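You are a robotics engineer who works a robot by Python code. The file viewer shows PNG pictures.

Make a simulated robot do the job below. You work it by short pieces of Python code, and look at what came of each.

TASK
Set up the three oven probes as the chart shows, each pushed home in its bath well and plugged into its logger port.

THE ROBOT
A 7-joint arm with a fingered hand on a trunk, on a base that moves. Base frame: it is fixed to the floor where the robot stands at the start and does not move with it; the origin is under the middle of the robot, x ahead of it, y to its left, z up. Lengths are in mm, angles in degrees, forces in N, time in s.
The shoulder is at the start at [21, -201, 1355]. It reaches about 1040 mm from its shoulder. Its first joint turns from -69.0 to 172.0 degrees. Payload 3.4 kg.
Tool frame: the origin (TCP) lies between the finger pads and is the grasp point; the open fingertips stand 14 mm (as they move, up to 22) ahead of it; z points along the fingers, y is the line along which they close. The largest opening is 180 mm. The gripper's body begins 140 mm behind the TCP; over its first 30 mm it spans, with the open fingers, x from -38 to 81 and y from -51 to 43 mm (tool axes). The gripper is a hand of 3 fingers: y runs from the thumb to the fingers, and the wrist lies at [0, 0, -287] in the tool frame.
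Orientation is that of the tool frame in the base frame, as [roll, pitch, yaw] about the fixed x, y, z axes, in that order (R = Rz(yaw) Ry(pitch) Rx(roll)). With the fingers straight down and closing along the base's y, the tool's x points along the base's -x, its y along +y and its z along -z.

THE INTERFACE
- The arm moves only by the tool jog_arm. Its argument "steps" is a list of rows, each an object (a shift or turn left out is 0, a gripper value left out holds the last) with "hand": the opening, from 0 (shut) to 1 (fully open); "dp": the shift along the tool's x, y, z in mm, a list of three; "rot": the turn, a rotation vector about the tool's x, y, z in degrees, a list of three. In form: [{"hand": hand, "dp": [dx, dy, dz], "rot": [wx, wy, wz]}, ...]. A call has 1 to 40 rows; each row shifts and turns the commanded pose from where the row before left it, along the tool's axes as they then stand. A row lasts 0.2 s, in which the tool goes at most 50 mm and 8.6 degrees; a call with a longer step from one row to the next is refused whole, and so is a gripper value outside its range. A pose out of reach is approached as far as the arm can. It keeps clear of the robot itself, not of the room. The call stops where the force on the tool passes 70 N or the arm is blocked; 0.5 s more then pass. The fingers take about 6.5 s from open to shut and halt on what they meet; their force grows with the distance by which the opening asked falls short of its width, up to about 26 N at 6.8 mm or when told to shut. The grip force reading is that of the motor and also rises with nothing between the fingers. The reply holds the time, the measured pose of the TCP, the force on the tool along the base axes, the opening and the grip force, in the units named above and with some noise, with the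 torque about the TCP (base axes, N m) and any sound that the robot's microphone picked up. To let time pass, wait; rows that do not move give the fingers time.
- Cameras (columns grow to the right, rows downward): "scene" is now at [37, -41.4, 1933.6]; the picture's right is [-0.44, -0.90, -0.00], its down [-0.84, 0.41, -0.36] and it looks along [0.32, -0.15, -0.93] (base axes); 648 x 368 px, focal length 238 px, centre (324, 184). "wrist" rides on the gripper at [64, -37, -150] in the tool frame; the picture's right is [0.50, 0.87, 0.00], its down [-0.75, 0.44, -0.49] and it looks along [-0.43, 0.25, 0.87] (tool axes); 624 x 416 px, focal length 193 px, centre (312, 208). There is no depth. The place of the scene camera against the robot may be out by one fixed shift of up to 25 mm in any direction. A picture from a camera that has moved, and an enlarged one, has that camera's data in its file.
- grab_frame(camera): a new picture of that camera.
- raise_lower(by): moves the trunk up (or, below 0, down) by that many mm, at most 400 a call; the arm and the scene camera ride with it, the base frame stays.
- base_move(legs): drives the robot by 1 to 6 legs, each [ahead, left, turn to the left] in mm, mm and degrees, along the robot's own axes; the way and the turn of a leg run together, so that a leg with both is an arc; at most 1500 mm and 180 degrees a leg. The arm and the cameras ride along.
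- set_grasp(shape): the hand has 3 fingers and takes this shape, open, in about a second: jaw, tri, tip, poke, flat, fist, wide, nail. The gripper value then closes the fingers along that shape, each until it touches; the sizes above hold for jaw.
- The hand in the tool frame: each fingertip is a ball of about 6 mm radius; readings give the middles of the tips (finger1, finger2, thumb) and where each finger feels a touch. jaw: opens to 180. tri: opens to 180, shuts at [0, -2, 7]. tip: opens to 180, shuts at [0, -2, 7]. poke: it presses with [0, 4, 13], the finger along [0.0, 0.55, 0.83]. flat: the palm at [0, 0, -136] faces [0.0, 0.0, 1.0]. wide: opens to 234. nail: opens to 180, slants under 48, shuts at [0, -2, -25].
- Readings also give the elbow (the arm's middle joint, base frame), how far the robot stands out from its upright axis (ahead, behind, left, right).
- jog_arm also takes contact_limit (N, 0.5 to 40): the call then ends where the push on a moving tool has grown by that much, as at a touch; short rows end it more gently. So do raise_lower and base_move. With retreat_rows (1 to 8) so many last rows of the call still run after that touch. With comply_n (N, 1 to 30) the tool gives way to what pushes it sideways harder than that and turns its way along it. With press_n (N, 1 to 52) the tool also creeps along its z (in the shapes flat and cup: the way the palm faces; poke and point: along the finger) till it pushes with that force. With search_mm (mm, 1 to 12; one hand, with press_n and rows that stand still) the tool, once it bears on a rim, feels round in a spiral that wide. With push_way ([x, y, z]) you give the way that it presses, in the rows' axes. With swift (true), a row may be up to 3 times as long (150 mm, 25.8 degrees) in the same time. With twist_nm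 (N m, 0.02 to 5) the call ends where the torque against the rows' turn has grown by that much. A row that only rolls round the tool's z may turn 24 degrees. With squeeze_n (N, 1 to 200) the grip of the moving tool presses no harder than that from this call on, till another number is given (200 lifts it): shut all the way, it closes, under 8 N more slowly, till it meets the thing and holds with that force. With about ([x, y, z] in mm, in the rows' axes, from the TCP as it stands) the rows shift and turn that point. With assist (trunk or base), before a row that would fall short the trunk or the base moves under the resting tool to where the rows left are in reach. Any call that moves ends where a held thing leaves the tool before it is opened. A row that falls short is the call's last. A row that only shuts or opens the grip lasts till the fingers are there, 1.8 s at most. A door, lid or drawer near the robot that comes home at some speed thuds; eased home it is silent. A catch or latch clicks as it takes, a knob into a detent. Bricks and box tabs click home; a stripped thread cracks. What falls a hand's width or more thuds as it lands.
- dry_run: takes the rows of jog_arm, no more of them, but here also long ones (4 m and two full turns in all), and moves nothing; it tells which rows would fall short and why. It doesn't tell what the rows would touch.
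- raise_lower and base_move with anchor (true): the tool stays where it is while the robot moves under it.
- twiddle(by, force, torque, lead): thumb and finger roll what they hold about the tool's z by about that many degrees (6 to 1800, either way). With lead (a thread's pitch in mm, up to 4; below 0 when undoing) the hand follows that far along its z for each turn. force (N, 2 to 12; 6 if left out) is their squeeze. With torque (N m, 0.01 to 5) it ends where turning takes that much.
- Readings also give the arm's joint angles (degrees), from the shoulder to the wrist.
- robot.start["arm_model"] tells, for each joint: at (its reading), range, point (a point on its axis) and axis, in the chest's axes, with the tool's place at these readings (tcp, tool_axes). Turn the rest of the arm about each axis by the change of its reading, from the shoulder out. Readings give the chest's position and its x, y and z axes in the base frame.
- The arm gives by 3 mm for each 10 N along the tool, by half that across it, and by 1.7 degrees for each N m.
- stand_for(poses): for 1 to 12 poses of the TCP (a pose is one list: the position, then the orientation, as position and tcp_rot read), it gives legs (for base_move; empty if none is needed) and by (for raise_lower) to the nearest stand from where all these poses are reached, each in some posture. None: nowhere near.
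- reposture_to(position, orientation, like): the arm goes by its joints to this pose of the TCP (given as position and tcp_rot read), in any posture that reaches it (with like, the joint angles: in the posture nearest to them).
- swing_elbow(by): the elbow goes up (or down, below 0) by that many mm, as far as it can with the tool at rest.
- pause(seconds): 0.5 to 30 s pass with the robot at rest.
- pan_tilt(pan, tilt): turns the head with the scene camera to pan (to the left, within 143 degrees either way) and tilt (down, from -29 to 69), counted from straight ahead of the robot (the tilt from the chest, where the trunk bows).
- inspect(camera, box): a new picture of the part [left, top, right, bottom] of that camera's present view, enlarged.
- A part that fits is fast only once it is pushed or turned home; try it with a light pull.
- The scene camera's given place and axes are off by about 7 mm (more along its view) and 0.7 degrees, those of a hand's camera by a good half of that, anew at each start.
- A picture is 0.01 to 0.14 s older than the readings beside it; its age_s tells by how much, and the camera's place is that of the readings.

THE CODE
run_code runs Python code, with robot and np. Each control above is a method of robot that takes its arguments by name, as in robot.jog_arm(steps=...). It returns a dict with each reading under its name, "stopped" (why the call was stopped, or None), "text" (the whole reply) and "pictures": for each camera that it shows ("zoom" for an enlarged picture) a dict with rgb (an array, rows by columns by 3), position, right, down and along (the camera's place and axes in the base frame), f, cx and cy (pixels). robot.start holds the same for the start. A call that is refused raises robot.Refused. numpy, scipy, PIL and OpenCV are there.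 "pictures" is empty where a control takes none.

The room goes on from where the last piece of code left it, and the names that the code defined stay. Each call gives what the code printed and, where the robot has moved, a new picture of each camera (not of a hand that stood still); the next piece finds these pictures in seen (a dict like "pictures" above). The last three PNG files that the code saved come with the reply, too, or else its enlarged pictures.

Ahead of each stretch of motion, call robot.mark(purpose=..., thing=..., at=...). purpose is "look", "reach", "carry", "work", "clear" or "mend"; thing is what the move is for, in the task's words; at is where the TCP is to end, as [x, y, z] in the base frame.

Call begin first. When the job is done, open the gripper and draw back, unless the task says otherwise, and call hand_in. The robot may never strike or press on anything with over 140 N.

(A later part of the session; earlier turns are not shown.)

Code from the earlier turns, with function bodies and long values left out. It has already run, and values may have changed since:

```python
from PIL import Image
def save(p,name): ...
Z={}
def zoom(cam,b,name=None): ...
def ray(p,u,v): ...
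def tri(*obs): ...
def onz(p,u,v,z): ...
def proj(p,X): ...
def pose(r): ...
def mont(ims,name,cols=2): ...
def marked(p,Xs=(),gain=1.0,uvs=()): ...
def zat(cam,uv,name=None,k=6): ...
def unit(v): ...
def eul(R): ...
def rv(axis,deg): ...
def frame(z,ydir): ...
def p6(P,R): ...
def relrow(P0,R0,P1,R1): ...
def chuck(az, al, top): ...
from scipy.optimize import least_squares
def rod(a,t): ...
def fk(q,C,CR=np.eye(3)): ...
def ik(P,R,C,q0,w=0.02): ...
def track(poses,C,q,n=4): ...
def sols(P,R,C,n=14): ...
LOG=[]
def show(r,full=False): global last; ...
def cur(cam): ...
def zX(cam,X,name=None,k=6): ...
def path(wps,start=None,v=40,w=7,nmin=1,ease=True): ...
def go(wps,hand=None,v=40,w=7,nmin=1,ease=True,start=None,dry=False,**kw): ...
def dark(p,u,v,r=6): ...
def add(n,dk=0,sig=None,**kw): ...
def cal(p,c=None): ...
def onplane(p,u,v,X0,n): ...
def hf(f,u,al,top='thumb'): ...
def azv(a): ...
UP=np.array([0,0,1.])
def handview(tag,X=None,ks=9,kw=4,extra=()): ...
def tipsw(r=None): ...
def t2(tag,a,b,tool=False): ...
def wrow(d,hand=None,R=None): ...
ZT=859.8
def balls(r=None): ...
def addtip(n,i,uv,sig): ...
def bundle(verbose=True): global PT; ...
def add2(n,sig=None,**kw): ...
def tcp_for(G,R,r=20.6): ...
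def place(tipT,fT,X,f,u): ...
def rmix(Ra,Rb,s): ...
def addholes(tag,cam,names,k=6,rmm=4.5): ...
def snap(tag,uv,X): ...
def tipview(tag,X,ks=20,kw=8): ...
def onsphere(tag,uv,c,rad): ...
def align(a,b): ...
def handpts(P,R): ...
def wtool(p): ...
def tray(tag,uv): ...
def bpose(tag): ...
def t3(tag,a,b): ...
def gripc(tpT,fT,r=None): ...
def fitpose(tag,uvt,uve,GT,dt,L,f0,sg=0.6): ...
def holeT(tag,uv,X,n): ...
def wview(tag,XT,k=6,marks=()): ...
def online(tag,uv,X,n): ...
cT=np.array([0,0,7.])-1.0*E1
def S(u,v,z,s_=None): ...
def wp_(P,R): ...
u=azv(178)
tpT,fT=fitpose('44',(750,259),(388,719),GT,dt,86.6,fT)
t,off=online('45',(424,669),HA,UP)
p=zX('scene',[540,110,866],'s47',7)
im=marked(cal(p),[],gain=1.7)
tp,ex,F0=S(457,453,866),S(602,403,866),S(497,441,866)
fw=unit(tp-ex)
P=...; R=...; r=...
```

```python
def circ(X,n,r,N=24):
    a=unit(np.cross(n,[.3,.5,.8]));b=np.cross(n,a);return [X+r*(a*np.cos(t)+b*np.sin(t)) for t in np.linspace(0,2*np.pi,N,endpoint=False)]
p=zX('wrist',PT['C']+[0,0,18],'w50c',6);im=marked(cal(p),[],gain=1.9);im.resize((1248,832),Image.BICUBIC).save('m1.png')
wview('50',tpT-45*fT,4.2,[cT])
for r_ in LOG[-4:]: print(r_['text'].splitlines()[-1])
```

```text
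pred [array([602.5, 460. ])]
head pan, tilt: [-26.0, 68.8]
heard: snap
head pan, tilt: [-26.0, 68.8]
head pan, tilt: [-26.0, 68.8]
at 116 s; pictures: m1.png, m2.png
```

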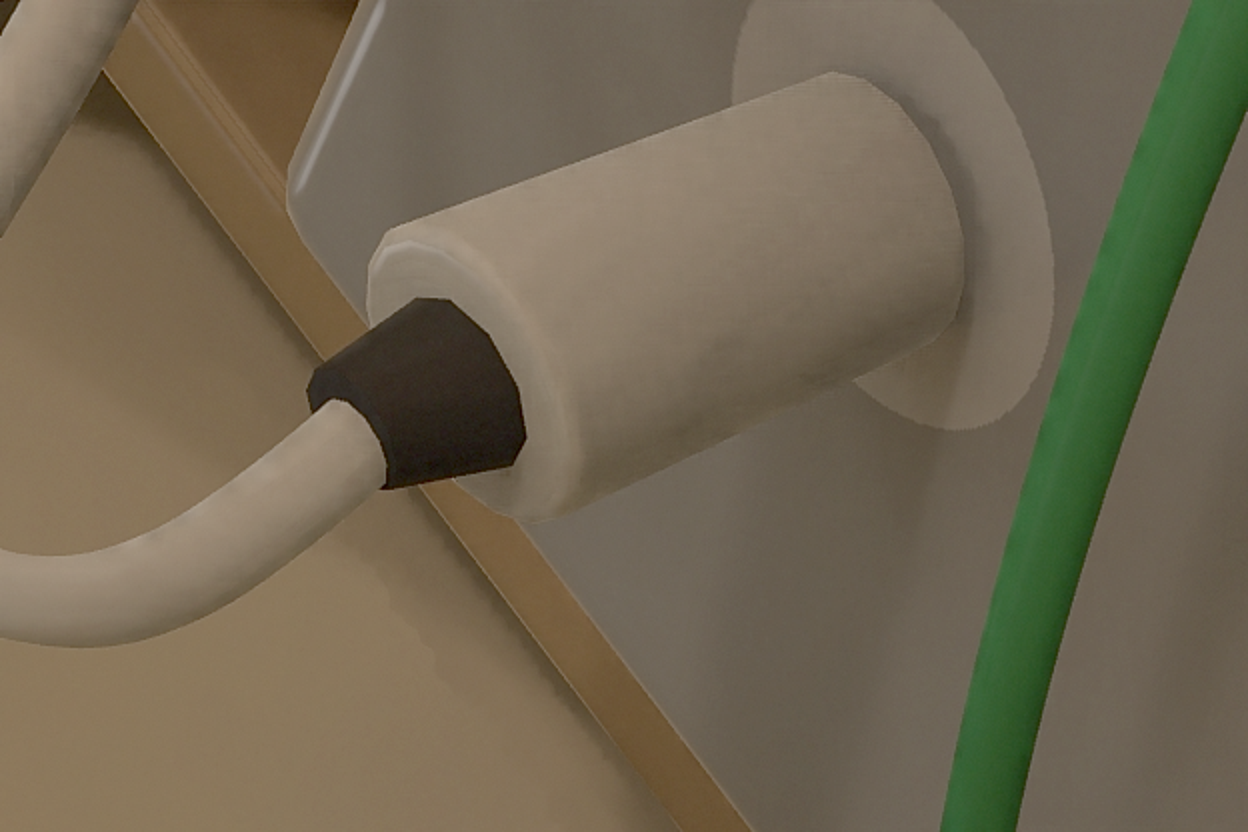

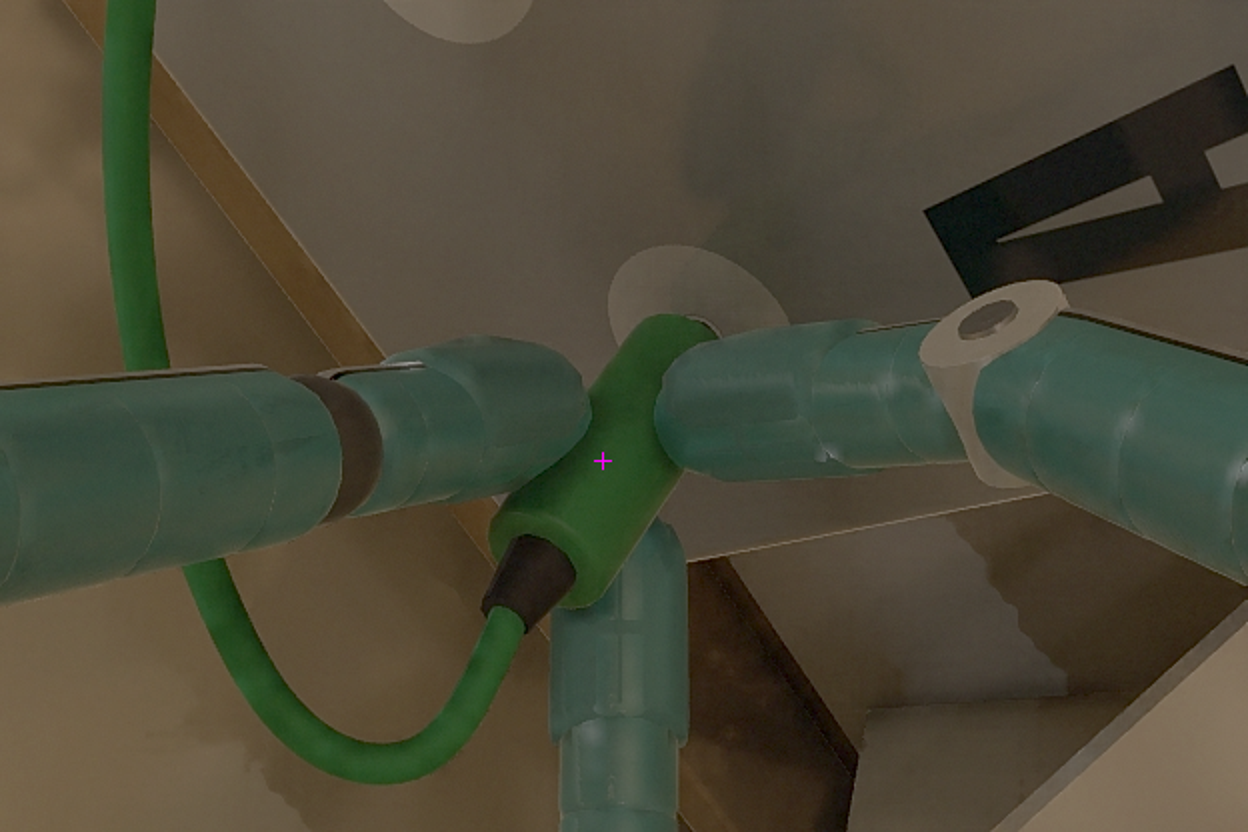

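```python
def gapfit(p,ring,rim,X0,n,r0=None):
    q=cal(p);a=unit(np.cross(n,[.3,.5,.8]));b=np.cross(n,a)
    def f(x):
        c=X0+a*x[0]+b*x[1]
        return np.r_[[np.linalg.norm(onplane(q,u/2,v/2,X0,n)-c)-x[2] for u,v in ring],[np.linalg.norm(onplane(q,u/2,v/2,X0+n*x[4],n)-c-n*x[4])-x[3] for u,v in rim],[0 if r0 is None else (x[3]-r0)*10]]
    s=least_squares(f,[0,0,13,7,0]);print('centre',X0+a*s.x[0]+b*s.x[1],'ring r %.2f handle r %.2f gap %.2f'%tuple(s.x[2:]),'res',np.abs(s.fun).max().round(2));return X0+a*s.x[0]+b*s.x[1]
ringC=[(733,95),(745,15),(937,0),(1000,90),(1040,190),(1054,290),(1035,380),(960,429),(900,412),(858,381)]
c=gapfit(Z['w50c'],ringC,[(835,72),(880,88),(930,145),(958,210),(963,270),(955,318),(935,338)],PT['C'],UP)
gapfit(Z['w50c'],ringC,[(390,230),(372,260),(367,300),(460,485),(500,515),(540,521)],PT['C'],UP)
gapfit(Z['w47'],[(583,335),(592,303),(620,284),(655,280),(700,293),(740,327),(594,370)],[(628,338),(645,323),(668,320),(690,329),(703,341)],PT['A'],UP,7.3)
gapfit(Z['w48'],[(590,325),(600,293),(628,275),(665,270),(710,283),(755,323),(600,360)],[(635,333),(655,317),(680,315),(700,324),(714,337)],PT['A'],UP,7.3)
gapfit(Z['w50'],[(608,298),(617,268),(645,249),(680,245),(725,258),(770,293),(789,324),(619,337)],[(633,333),(655,316),(678,314),(700,323),(714,337)],PT['A'],UP,7.3);
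```

```text
centre [775.8 -19.9 944.4] ring r 12.13 handle r 6.98 gap 2.09 res 0.16
centre [775.8 -19.9 944.4] ring r 12.13 handle r 6.85 gap 35.65 res 0.18
centre [775.2  85.2 944.6] ring r 12.11 handle r 7.29 gap 0.70 res 0.56
centre [775.6  85.8 944.6] ring r 12.42 handle r 7.29 gap 1.03 res 0.53
centre [773.7  84.2 944.6] ring r 12.17 handle r 7.29 gap 5.93 res 0.68
at 116 s; pictures: none, as the robot has not moved
```

```python
def rectify(p,X0,n,half=18,sc=12,gain=1.9):
    import cv2
    q=cal(p);v=q['position']-X0;a=unit(v-n*(v@n));b=np.cross(n,a);N=2*half*sc
    g=(np.arange(N)+.5)/sc-half;XX=X0+g[None,:,None]*b+g[:,None,None]*a
    d=XX-q['position'];z=d@q['along'];mu=q['cx']+q['f']*(d@q['right'])/z-.5;mv=q['cy']+q['f']*(d@q['down'])/z-.5
    im=cv2.remap(np.asarray(p['rgb']).astype(np.float32),mu.astype(np.float32),mv.astype(np.float32),cv2.INTER_CUBIC)
    lo,hi=np.percentile(im,[2,99.5]);im=np.clip((im-lo)/(hi-lo),0,1)*255
    print('tan',round(float((v@a)/(v@n)),2))
    return Image.fromarray(im.astype(np.uint8))
mont([rectify(Z[k],PT[h],UP) for k,h in [('w23','C'),('w24','C'),('w26','C'),('w50c','C'),('w47','A'),('w48','A')]],'m1.png',3)
```

```text
tan 1.07
tan 1.1
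tan 1.06
tan 0.96
tan 1.09
tan 1.05
at 116 s; pictures: m1.png
```

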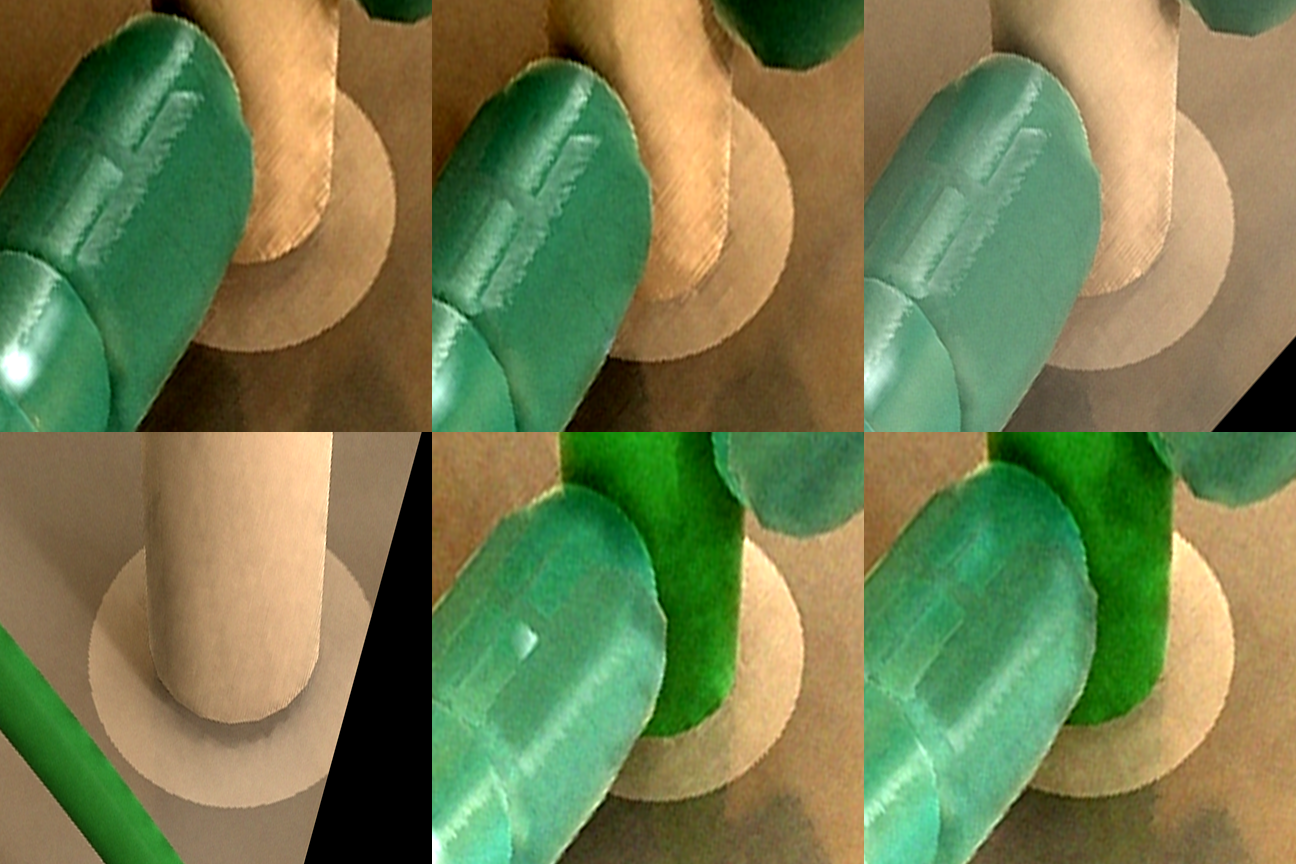

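```python
robot.mark(purpose='work',thing='green probe into well A',at=[768,84,967])
ims=[]
def step(d,X,n,**kw):
    global last
    r=robot.jog_arm(steps=[wrow(d),{},{}],**kw);last=r;LOG.append(r)
    print(np.array(d),'P',r['position'],'F',r.get('mean force'),'T',r['torque'],'gf',r['grip_force'],r.get('heard'),r['stopped'],end=' ')
    ims.append(rectify(zX('wrist',X,None,6),X,n));return r
for d in [[-1.3,-.3,-3],[-.3,0,-2.5],[0,0,-2.5],[0,0,-2.5],[0,0,-2.5]]:
    r=step(d,PT['A'],UP)
    if r['mean force'][2]>11: break
mont(ims,'m1.png',3)
```

```text
[-1.3 -0.3 -3. ] P [769.0, 83.9, 974.8] F [-2.76, 0.17, -0.19] T [0.02, 0.29, -0.02] gf 19.3 None None tan 1.03
[-0.3  0.  -2.5] P [768.7, 84.8, 974.0] F [-1.48, 0.02, 1.21] T [-0.01, 0.18, -0.01] gf 20.5 None None tan 1.04
[ 0.   0.  -2.5] P [767.8, 83.5, 972.5] F [-1.65, -0.36, 5.8] T [0.02, 0.12, 0.01] gf 19.6 None None tan 1.05
[ 0.   0.  -2.5] P [768.0, 84.2, 970.6] F [-1.91, -0.36, 6.28] T [-0.02, 0.13, 0.0] gf 19.4 None None tan 1.07
[ 0.   0.  -2.5] P [769.5, 85.4, 968.6] F [-1.61, -0.16, 6.15] T [0.02, 0.2, 0.04] gf 19.8 None None tan 1.08
at 120 s; pictures: scene, wrist, m1.png
```

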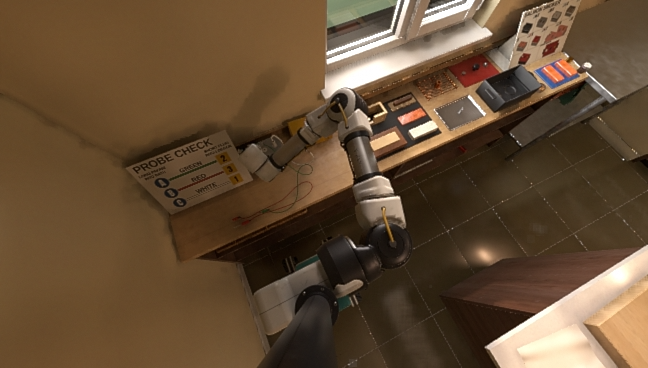

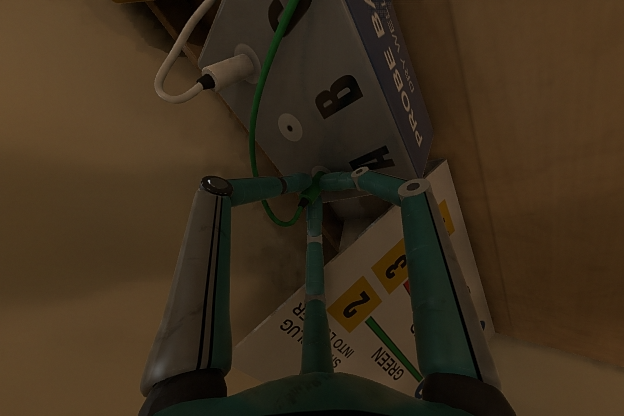

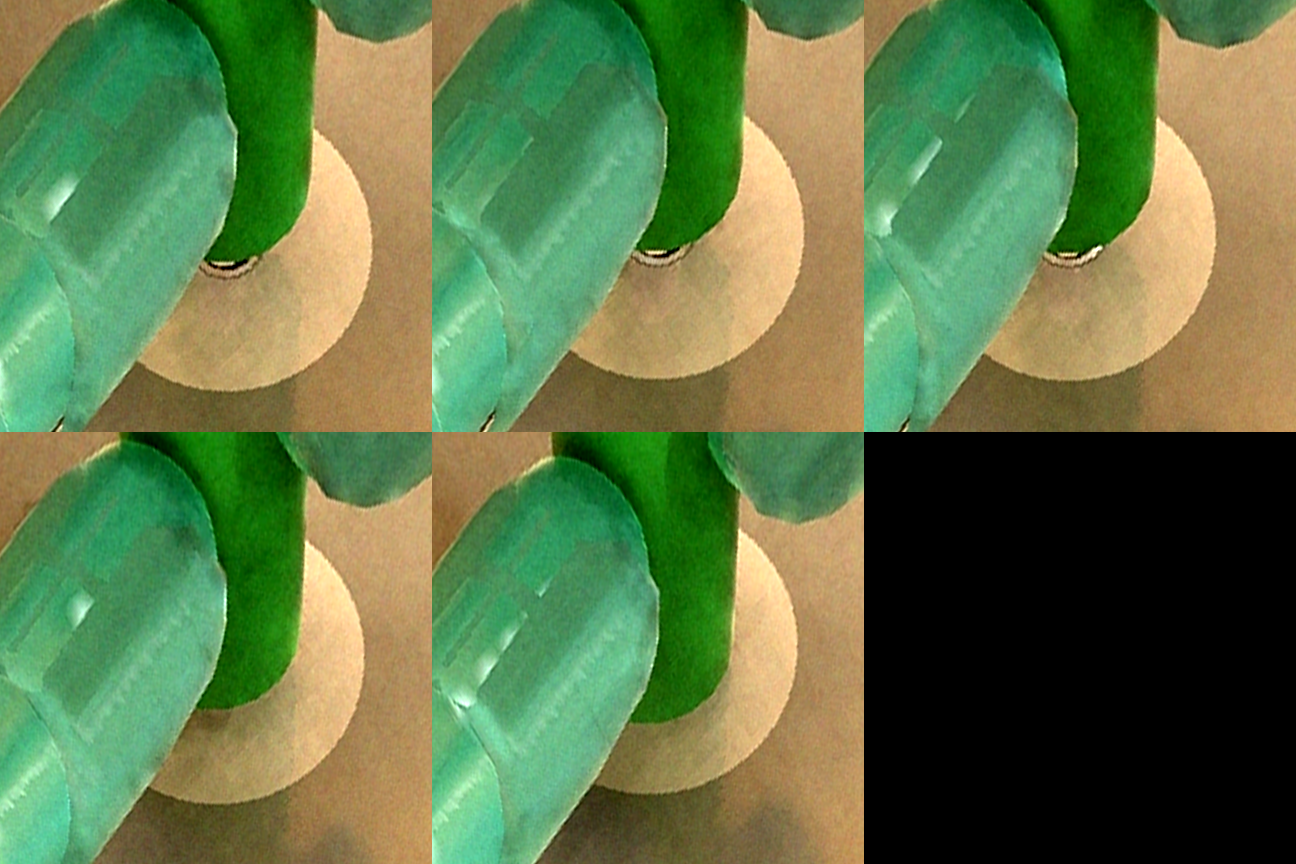

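```python
ims=[]
for d in [[0,0,-2.5],[0,0,-2.5],[0,0,-2.0]]:
    r=step(d,PT['A'],UP)
    if r['mean force'][2]>12.5: break
mont(ims,'m1.png',3)
```

```text
[ 0.   0.  -2.5] P [767.4, 85.0, 967.1] F [-3.21, -1.27, 8.91] T [0.02, 0.19, -0.05] gf 19.7 None None tan 1.09
[ 0.   0.  -2.5] P [767.5, 85.0, 966.9] F [-4.22, -0.56, 11.93] T [-0.02, 0.16, 0.0] gf 19.8 None None tan 1.09
[ 0.  0. -2.] P [768.4, 84.7, 966.7] F [-4.63, -0.61, 16.82] T [0.0, 0.17, -0.01] gf 20.6 None None tan 1.1
at 122 s; pictures: scene, wrist, m1.png
```

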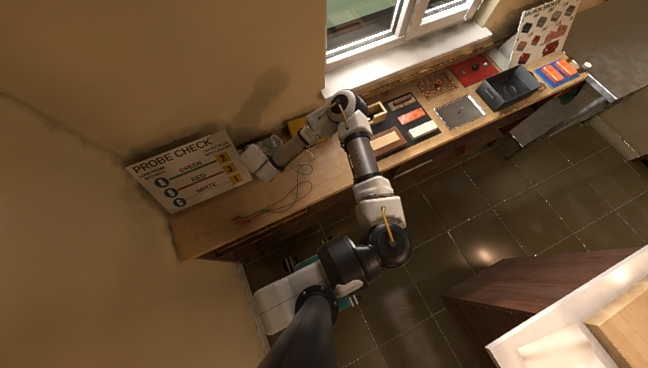

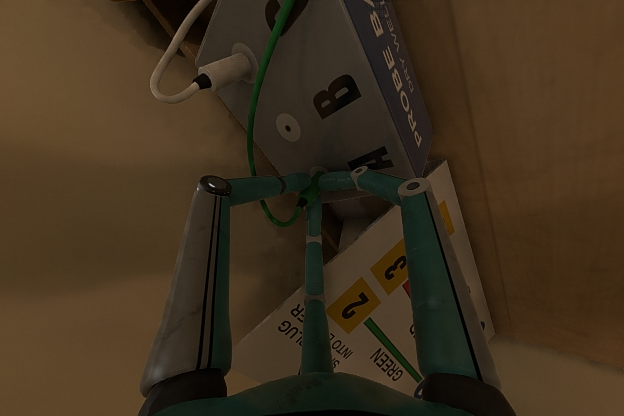

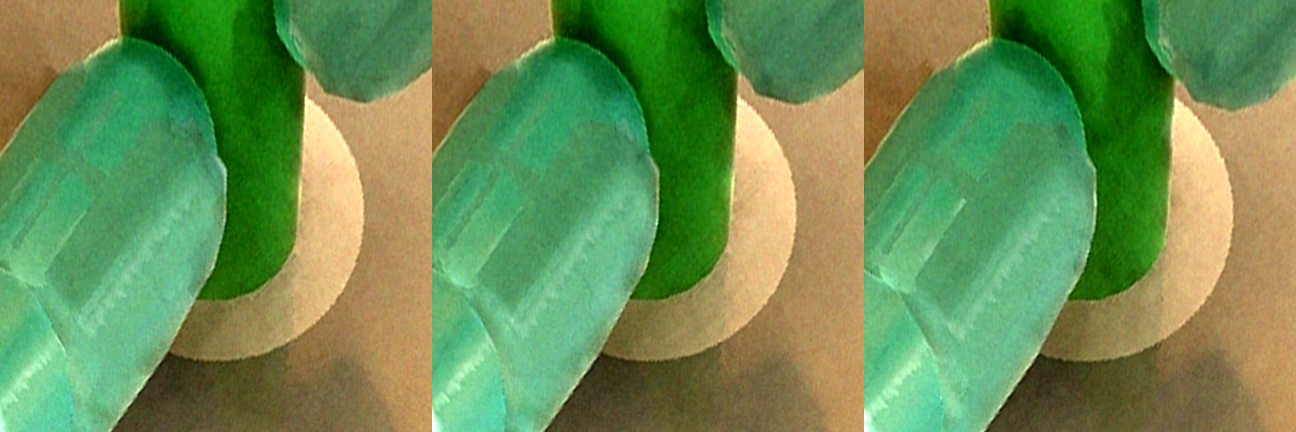

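```python
robot.mark(purpose='mend',thing='green probe into well A',at=[768,84,967])
P,R=pose(last)
r=go([(P+[0,0,42],R)],v=8,squeeze_n=13);print(r['text'].splitlines()[-1])
wview('51',tpT-45*fT,4.2,[cT])
```

```text
t 124.4 stop None | P [768.7, 83.6, 1000.0] [-163.7, 31.0, -147.8] F [-1.5, 0.8, -0.8] T [0.03, 0.11, 0.0] w 13.4 gf 13.2 
 tips [[8.8, 5.4, 5.1], [-11.9, 5.4, 7.1], [-0.1, -10.7, 6.8]] q [98.5, 19.5, -123.6, 111.2, 46.7, -63.7, -7.6] elbow [520.7, -247.8, 1391.3]
  {'touch': [[8.6, 4.1, 11.1], [-7.4, 4.5, 6.0], [-0.7, -7.2, 5.9]], "joints allow a turn about the tool's z of": [270.0, -180.0], 'heard': 'pop'}
heard: pop
pred [array([602.5, 460. ])]
at 124 s; pictures: scene, wrist, m2.png
```

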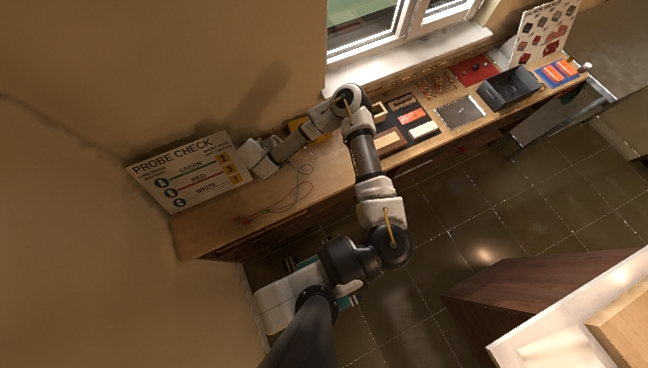

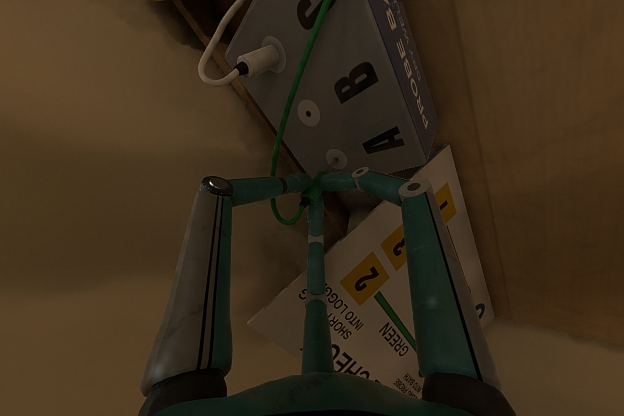

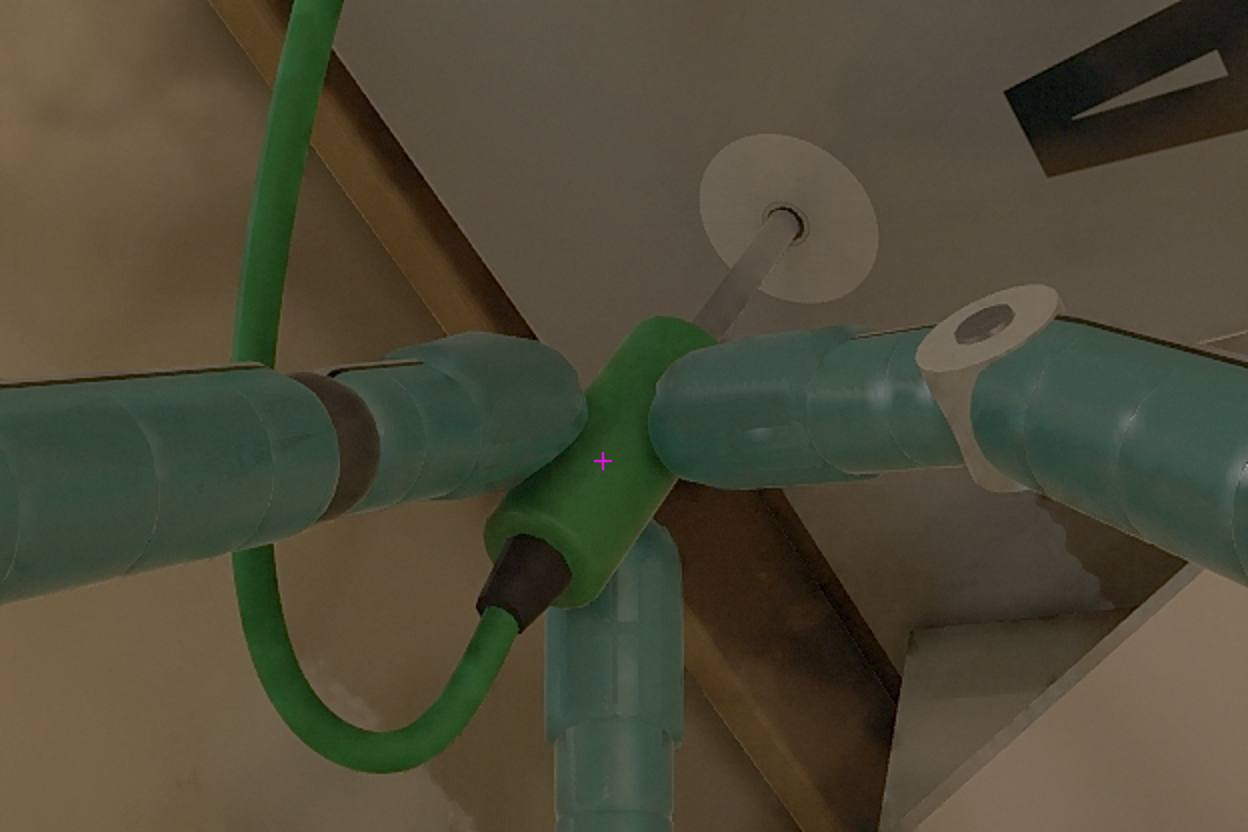

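```python
P,R=pose(last)
r=go([(P+[-.5,0,-42],R)],v=4.5,contact_limit=14,ease=False,squeeze_n=18)
ims=[rectify(zX('wrist',PT['A'],None,6),PT['A'],UP),rectify(zX('wrist',PT['C'],None,6),PT['C'],UP)];mont(ims,'m1.png')
```

```text
t 127.2 stop stopped in row 10: the force on the tool changed by as much as was asked; the commanded pose now lies on the row's line, as far along as the tool got | P [768.5, 83.6, 968.0] [-163.5, 31.0, -147.8] F [-3.0, -1.3, 3.8] T [-0.04, 0.19, -0.02] w 13.9 gf 18.0 
 tips [[8.0, 5.2, 5.1], [-10.6, 5.8, 6.9], [-0.1, -10.7, 6.8]] q [95.0, 18.4, -125.4, 108.4, 43.0, -62.4, -5.9] elbow [526.1, -235.5, 1368.6]
  {'touch': [[8.7, 4.0, 10.4], [-8.2, 3.5, 5.5], [-1.0, -7.5, 5.7]], "joints allow a turn about the tool's z of": [270.0, -180.0], 'heard': 'snap', 'stopped in row 10': "the force on the tool changed by as much as was asked; the commanded pose now lies on the row's line, as far along as the tool got"}
tan 1.07
tan 1.02
at 127 s; pictures: scene, wrist, m1.png
```

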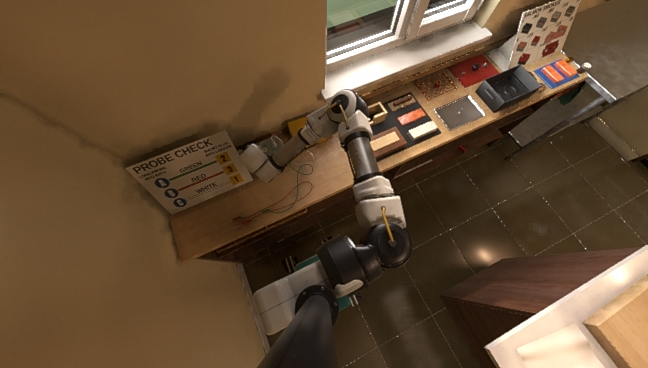

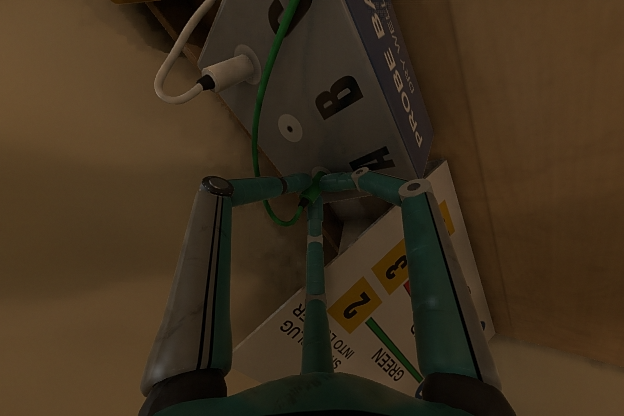

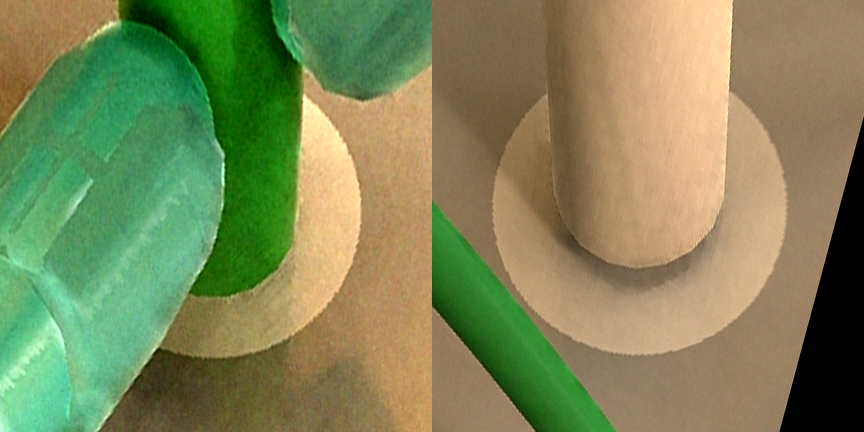

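```python
P,R=pose(last)
robot.mark(purpose='clear',thing='green probe',at=[float(x) for x in P+35*u+[0,0,50]])
show(robot.jog_arm(steps=[dict(hand=0.15),{}]))
ims=[rectify(zX('wrist',PT['A'],None,6),PT['A'],UP),rectify(zX('wrist',PT['C'],None,6),PT['C'],UP)];mont(ims,'m1.png')
```

```text
t 129.5 stop None | P [768.9, 84.0, 968.4] [-163.6, 30.9, -147.9] F [-0.7, 0.5, 0.4] T [-0.02, 0.01, 0.0] w 27.3 gf 0.1 
 tips [[17.1, 10.0, 6.3], [-17.1, 9.8, 8.3], [-0.6, -20.1, 6.4]] q [95.1, 18.5, -125.3, 108.6, 43.2, -62.4, -6.0] elbow [525.4, -237.1, 1371.3]
  {'mean force': [-1.04, -0.2, -0.05], "joints allow a turn about the tool's z of": [270.0, -180.0]}
tan 1.07
tan 1.01
at 130 s; pictures: scene, wrist, m1.png
```

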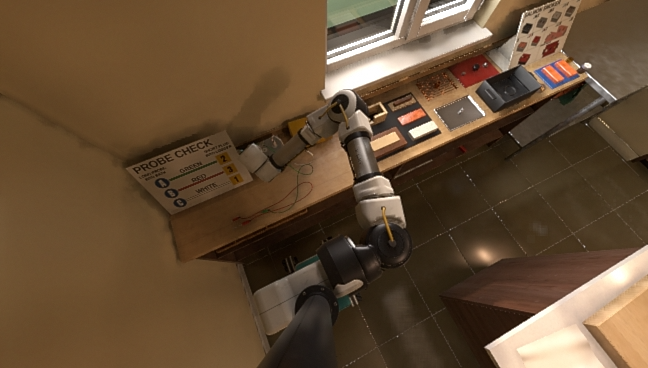

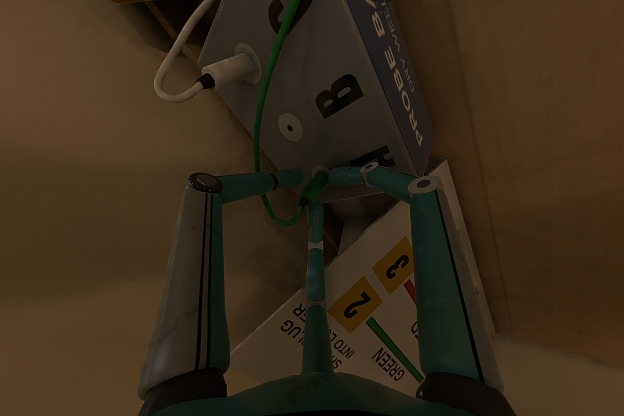

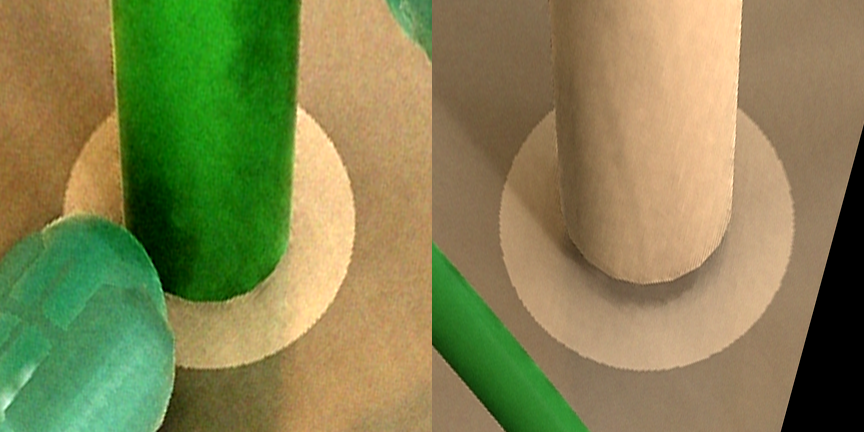

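```python
AL=35;Rw=hf(azv(85.5),UP,AL,'f1');Gw=F0-20*fw;Gw[2]=ZT+7.4;Pg=tcp_for(Gw,Rw,22.5)
P,R=pose(last)
robot.mark(purpose='reach',thing='green plug',at=[float(x) for x in Pg])
r=go([(P+35*u+[0,0,48],R),([640,105,1015],rmix(R,Rw,.4)),([545,135,950],rmix(R,Rw,.9)),(Pg+[0,0,16],Rw)],hand=0.175,v=32,w=7)
handview('52',X=Gw+[0,0,8],ks=12,kw=4.5,extra=[tp,ex]);print(Pg)
```

```text
t 134.4 stop None | P [520.9, 140.2, 893.8] [144.5, -45.1, 130.9] F [-0.7, -0.8, -0.1] T [-0.03, 0.01, 0.0] w 31.1 gf 0.0 
 tips [[19.0, 11.3, 8.3], [-18.6, 10.4, 8.6], [0.2, -21.8, 7.8]] q [53.6, 48.7, -100.4, 123.0, 54.1, -19.4, 52.0] elbow [371.0, -411.1, 1186.6]
  {"joints allow a turn about the tool's z of": [140.0, -350.0]}
[521.2 141.3 880.5]
at 134 s; pictures: scene, wrist, m1.png, m2.png
```

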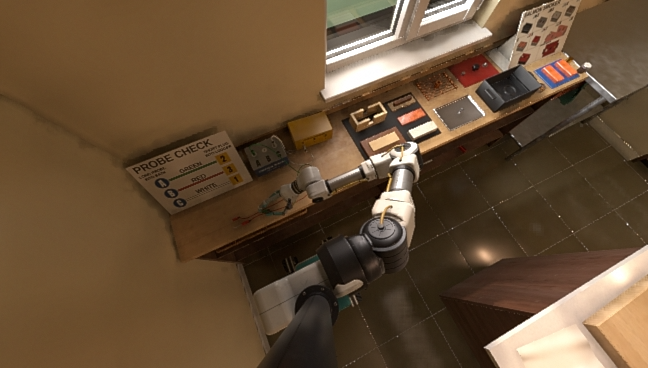

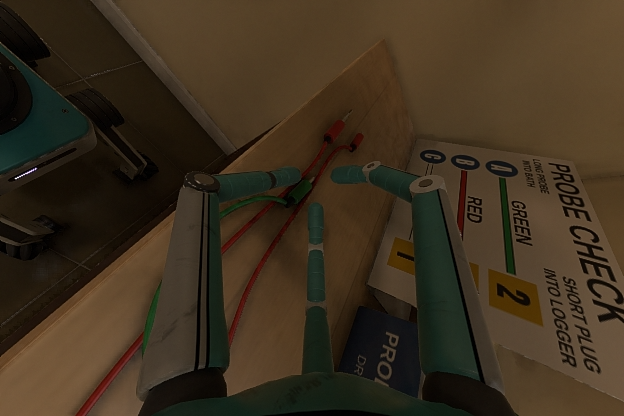

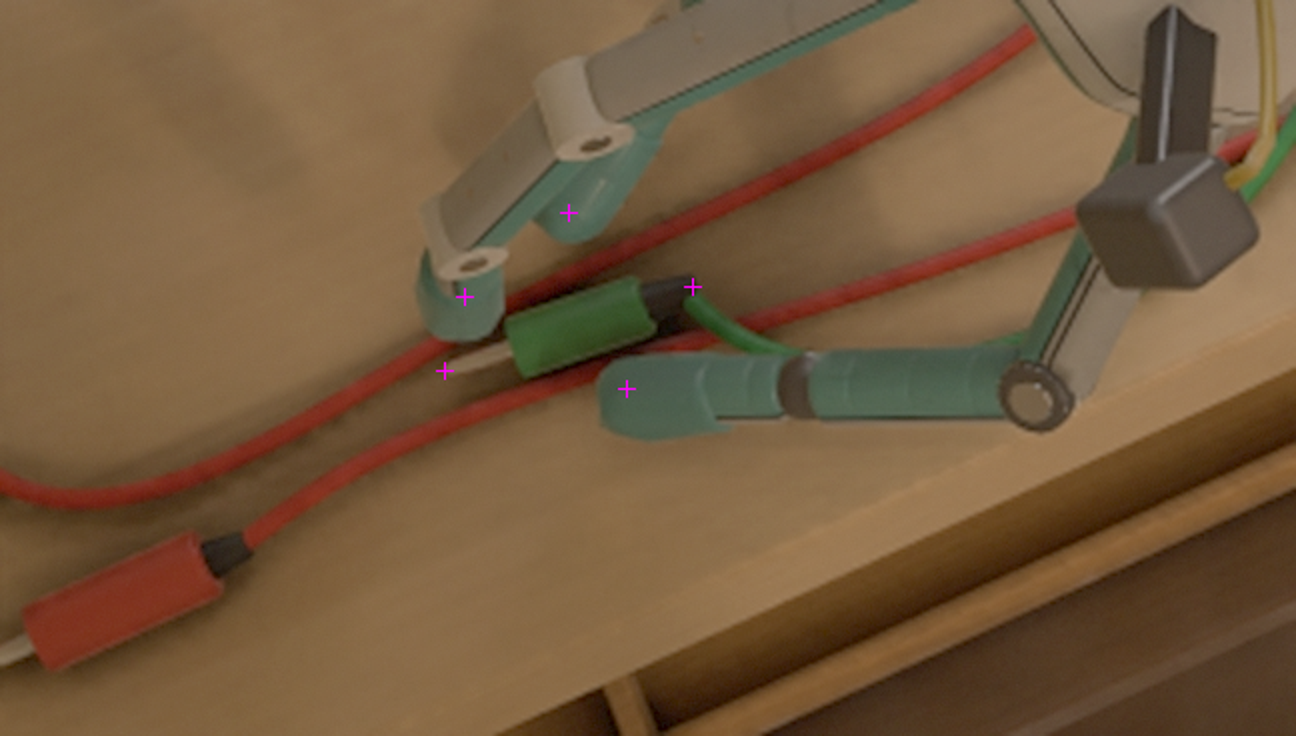

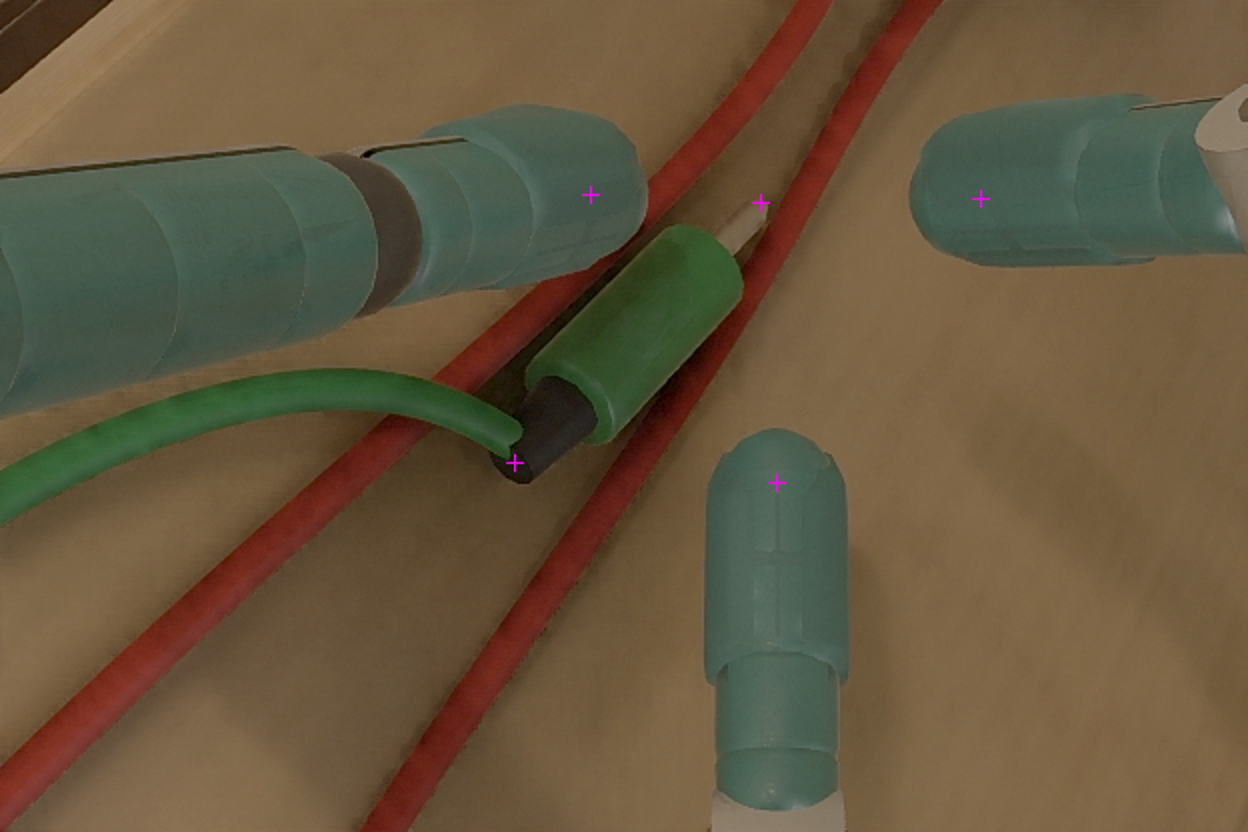

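```python
P,R=bpose('52');Pg=tcp_for(Gw+[1.5,0,0],Rw,21.8)
r=go([(Pg+[0,0,6],Rw),(Pg+[0,0,-2.5],Rw)],v=4,contact_limit=6,ease=False,start=(P,R));print(tipsw())
r=robot.jog_arm(steps=[wrow([-.4,0,-1.0],0.155),wrow([-.4,0,-1.0],0.135),wrow([-.2,0,-.8],0.115),{}],squeeze_n=3.5);show(r);print(tipsw())
handview('53',X=Gw+[0,0,5],ks=14,kw=5,extra=[tp,ex])
```

```text
t 135.6 stop None | P [522.8, 141.6, 879.3] [144.4, -45.2, 130.6] F [-0.4, 0.3, 2.5] T [0.03, 0.04, 0.01] w 30.9 gf 0.1 
 tips [[19.0, 11.3, 8.3], [-18.6, 10.4, 8.6], [-0.5, -21.3, 6.8]] q [52.3, 47.9, -100.4, 121.0, 53.7, -18.2, 51.4] elbow [371.1, -403.8, 1177.2]
  {'touch': [None, None, [-3.8, -22.9, 14.0]], "joints allow a turn about the tool's z of": [180.0, -350.0]}
[array([524.7, 161. , 892.7]), array([541.1, 140.9, 865.4]), array([504.6, 142.3, 866.3])]
t 136.9 stop None | P [522.7, 140.5, 877.0] [144.4, -45.1, 130.4] F [0.1, -0.8, 1.0] T [0.03, 0.0, 0.03] w 19.1 gf 1.3 
 tips [[8.9, 5.1, 4.3], [-9.7, 7.0, 6.3], [-0.2, -14.2, 5.8]] q [52.1, 47.9, -100.4, 120.7, 53.6, -18.1, 51.3] elbow [366.7, -407.0, 1180.4]
  {'touch': [None, [-8.1, 2.0, 5.2], [-3.9, -13.3, 11.1]], "joints allow a turn about the tool's z of": [180.0, -340.0]}
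[array([523.5, 149.9, 882.9]), array([533.8, 141.9, 869.4]), array([510.6, 142.1, 867.7])]
at 137 s; pictures: scene, wrist, m1.png, m2.png
```

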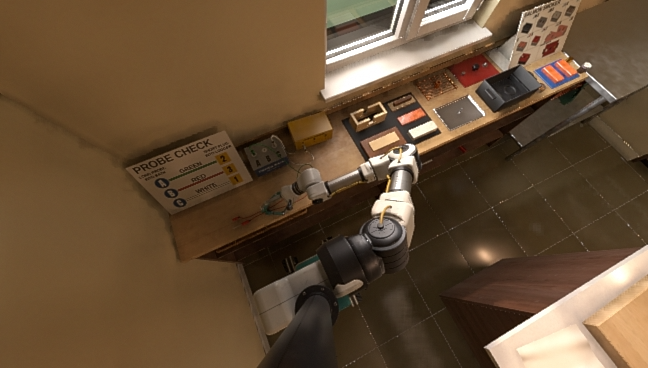

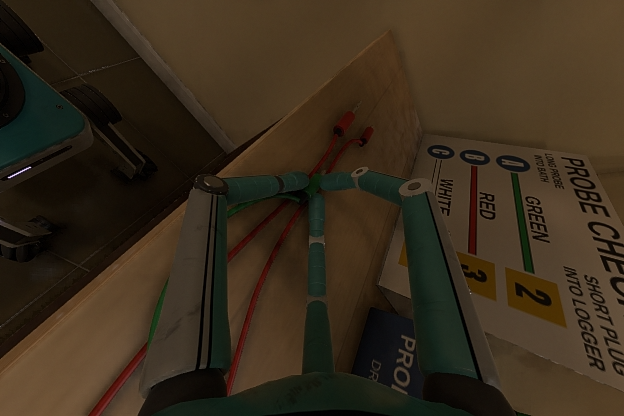

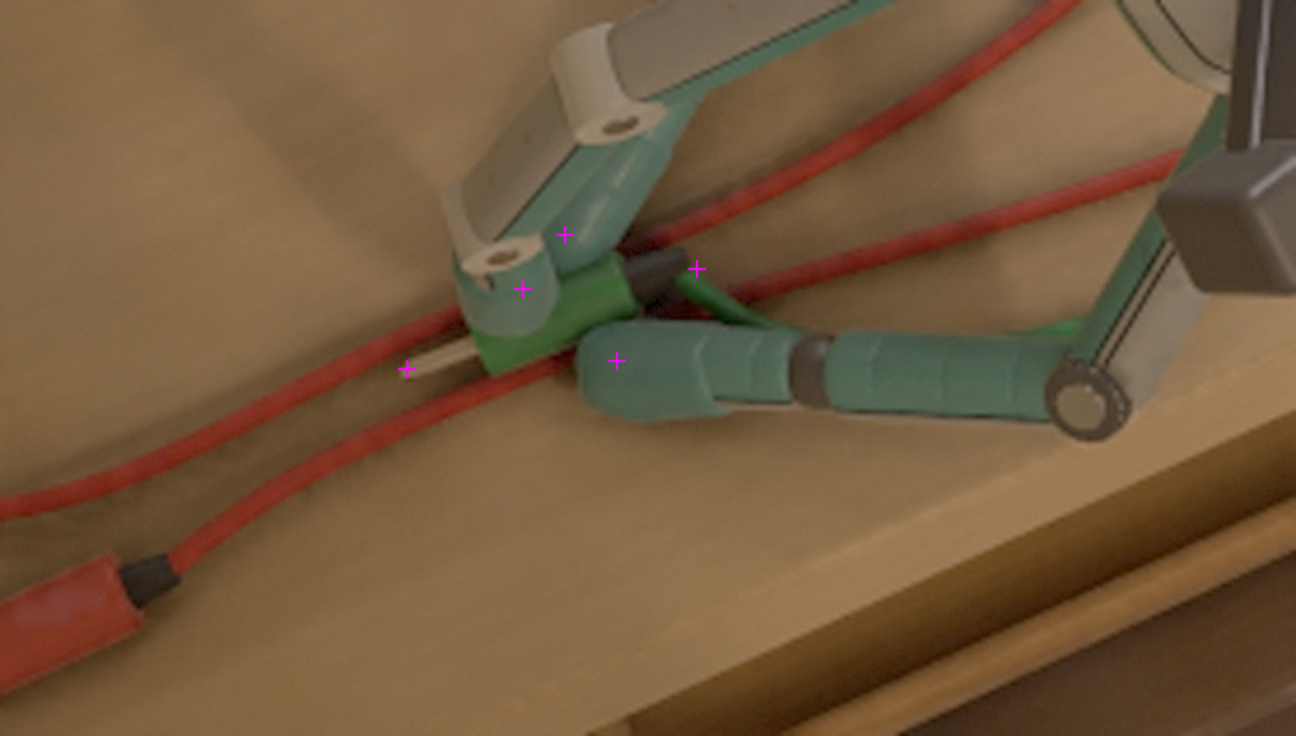

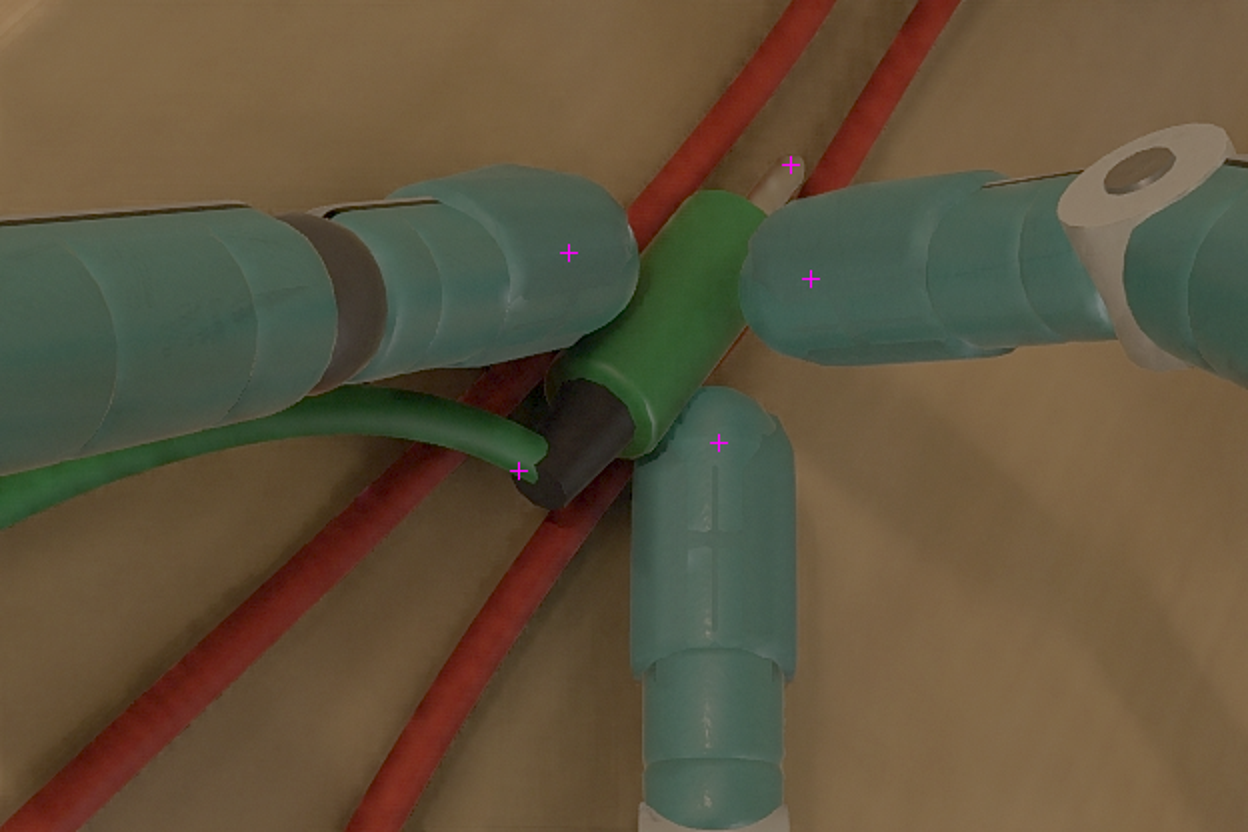

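```python
r=robot.jog_arm(steps=[wrow([0,0,-1.5]),wrow([0,0,-1.0],0.08),dict(hand=0.04),{}],squeeze_n=3.5);show(r);print(tipsw())
P,R=pose(last)
robot.mark(purpose='carry',thing='green plug',at=[700,-210,899])
r=go([(P+[0,0,20],R)],v=7);print(tipsw())
handview('54',ks=12,kw=4.5)
```

```text
t 138.4 stop None | P [522.0, 140.4, 876.2] [144.2, -45.2, 130.5] F [-1.4, -1.1, 4.9] T [0.0, 0.08, 0.02] w 13.0 gf 3.2 
 tips [[6.2, 3.0, 6.0], [-8.1, 8.6, 6.5], [0.5, -12.7, 6.4]] q [52.2, 47.7, -100.7, 120.4, 54.1, -17.6, 50.9] elbow [369.8, -402.9, 1179.0]
  {'mean force': [-2.17, -1.51, 5.2], 'touch': [[0.8, 0.8, 9.6], [-7.3, 2.8, 7.5], [-3.3, -11.5, 12.2]], "joints allow a turn about the tool's z of": [180.0, -340.0]}
[array([522.2, 149.3, 878.4]), array([533.8, 143.2, 870.3]), array([511. , 143.2, 867.7])]
t 140.8 stop None | P [520.9, 140.4, 893.5] [144.4, -45.2, 130.4] F [-0.5, -1.0, -0.2] T [-0.04, 0.03, 0.0] w 10.9 gf 3.1 
 tips [[5.6, 3.0, 4.8], [-8.4, 7.3, 7.7], [0.4, -11.6, 7.0]] q [52.6, 48.8, -99.4, 123.1, 53.3, -19.7, 52.5] elbow [366.7, -410.4, 1183.9]
  {'touch': [None, [-7.8, 3.0, 7.5], [-2.5, -7.9, 7.2]], "joints allow a turn about the tool's z of": [140.0, -350.0]}
[array([521.3, 148. , 896. ]), array([531.7, 143.7, 886.1]), array([510.9, 143.9, 885. ])]
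at 141 s; pictures: scene, wrist, m1.png, m2.png
```

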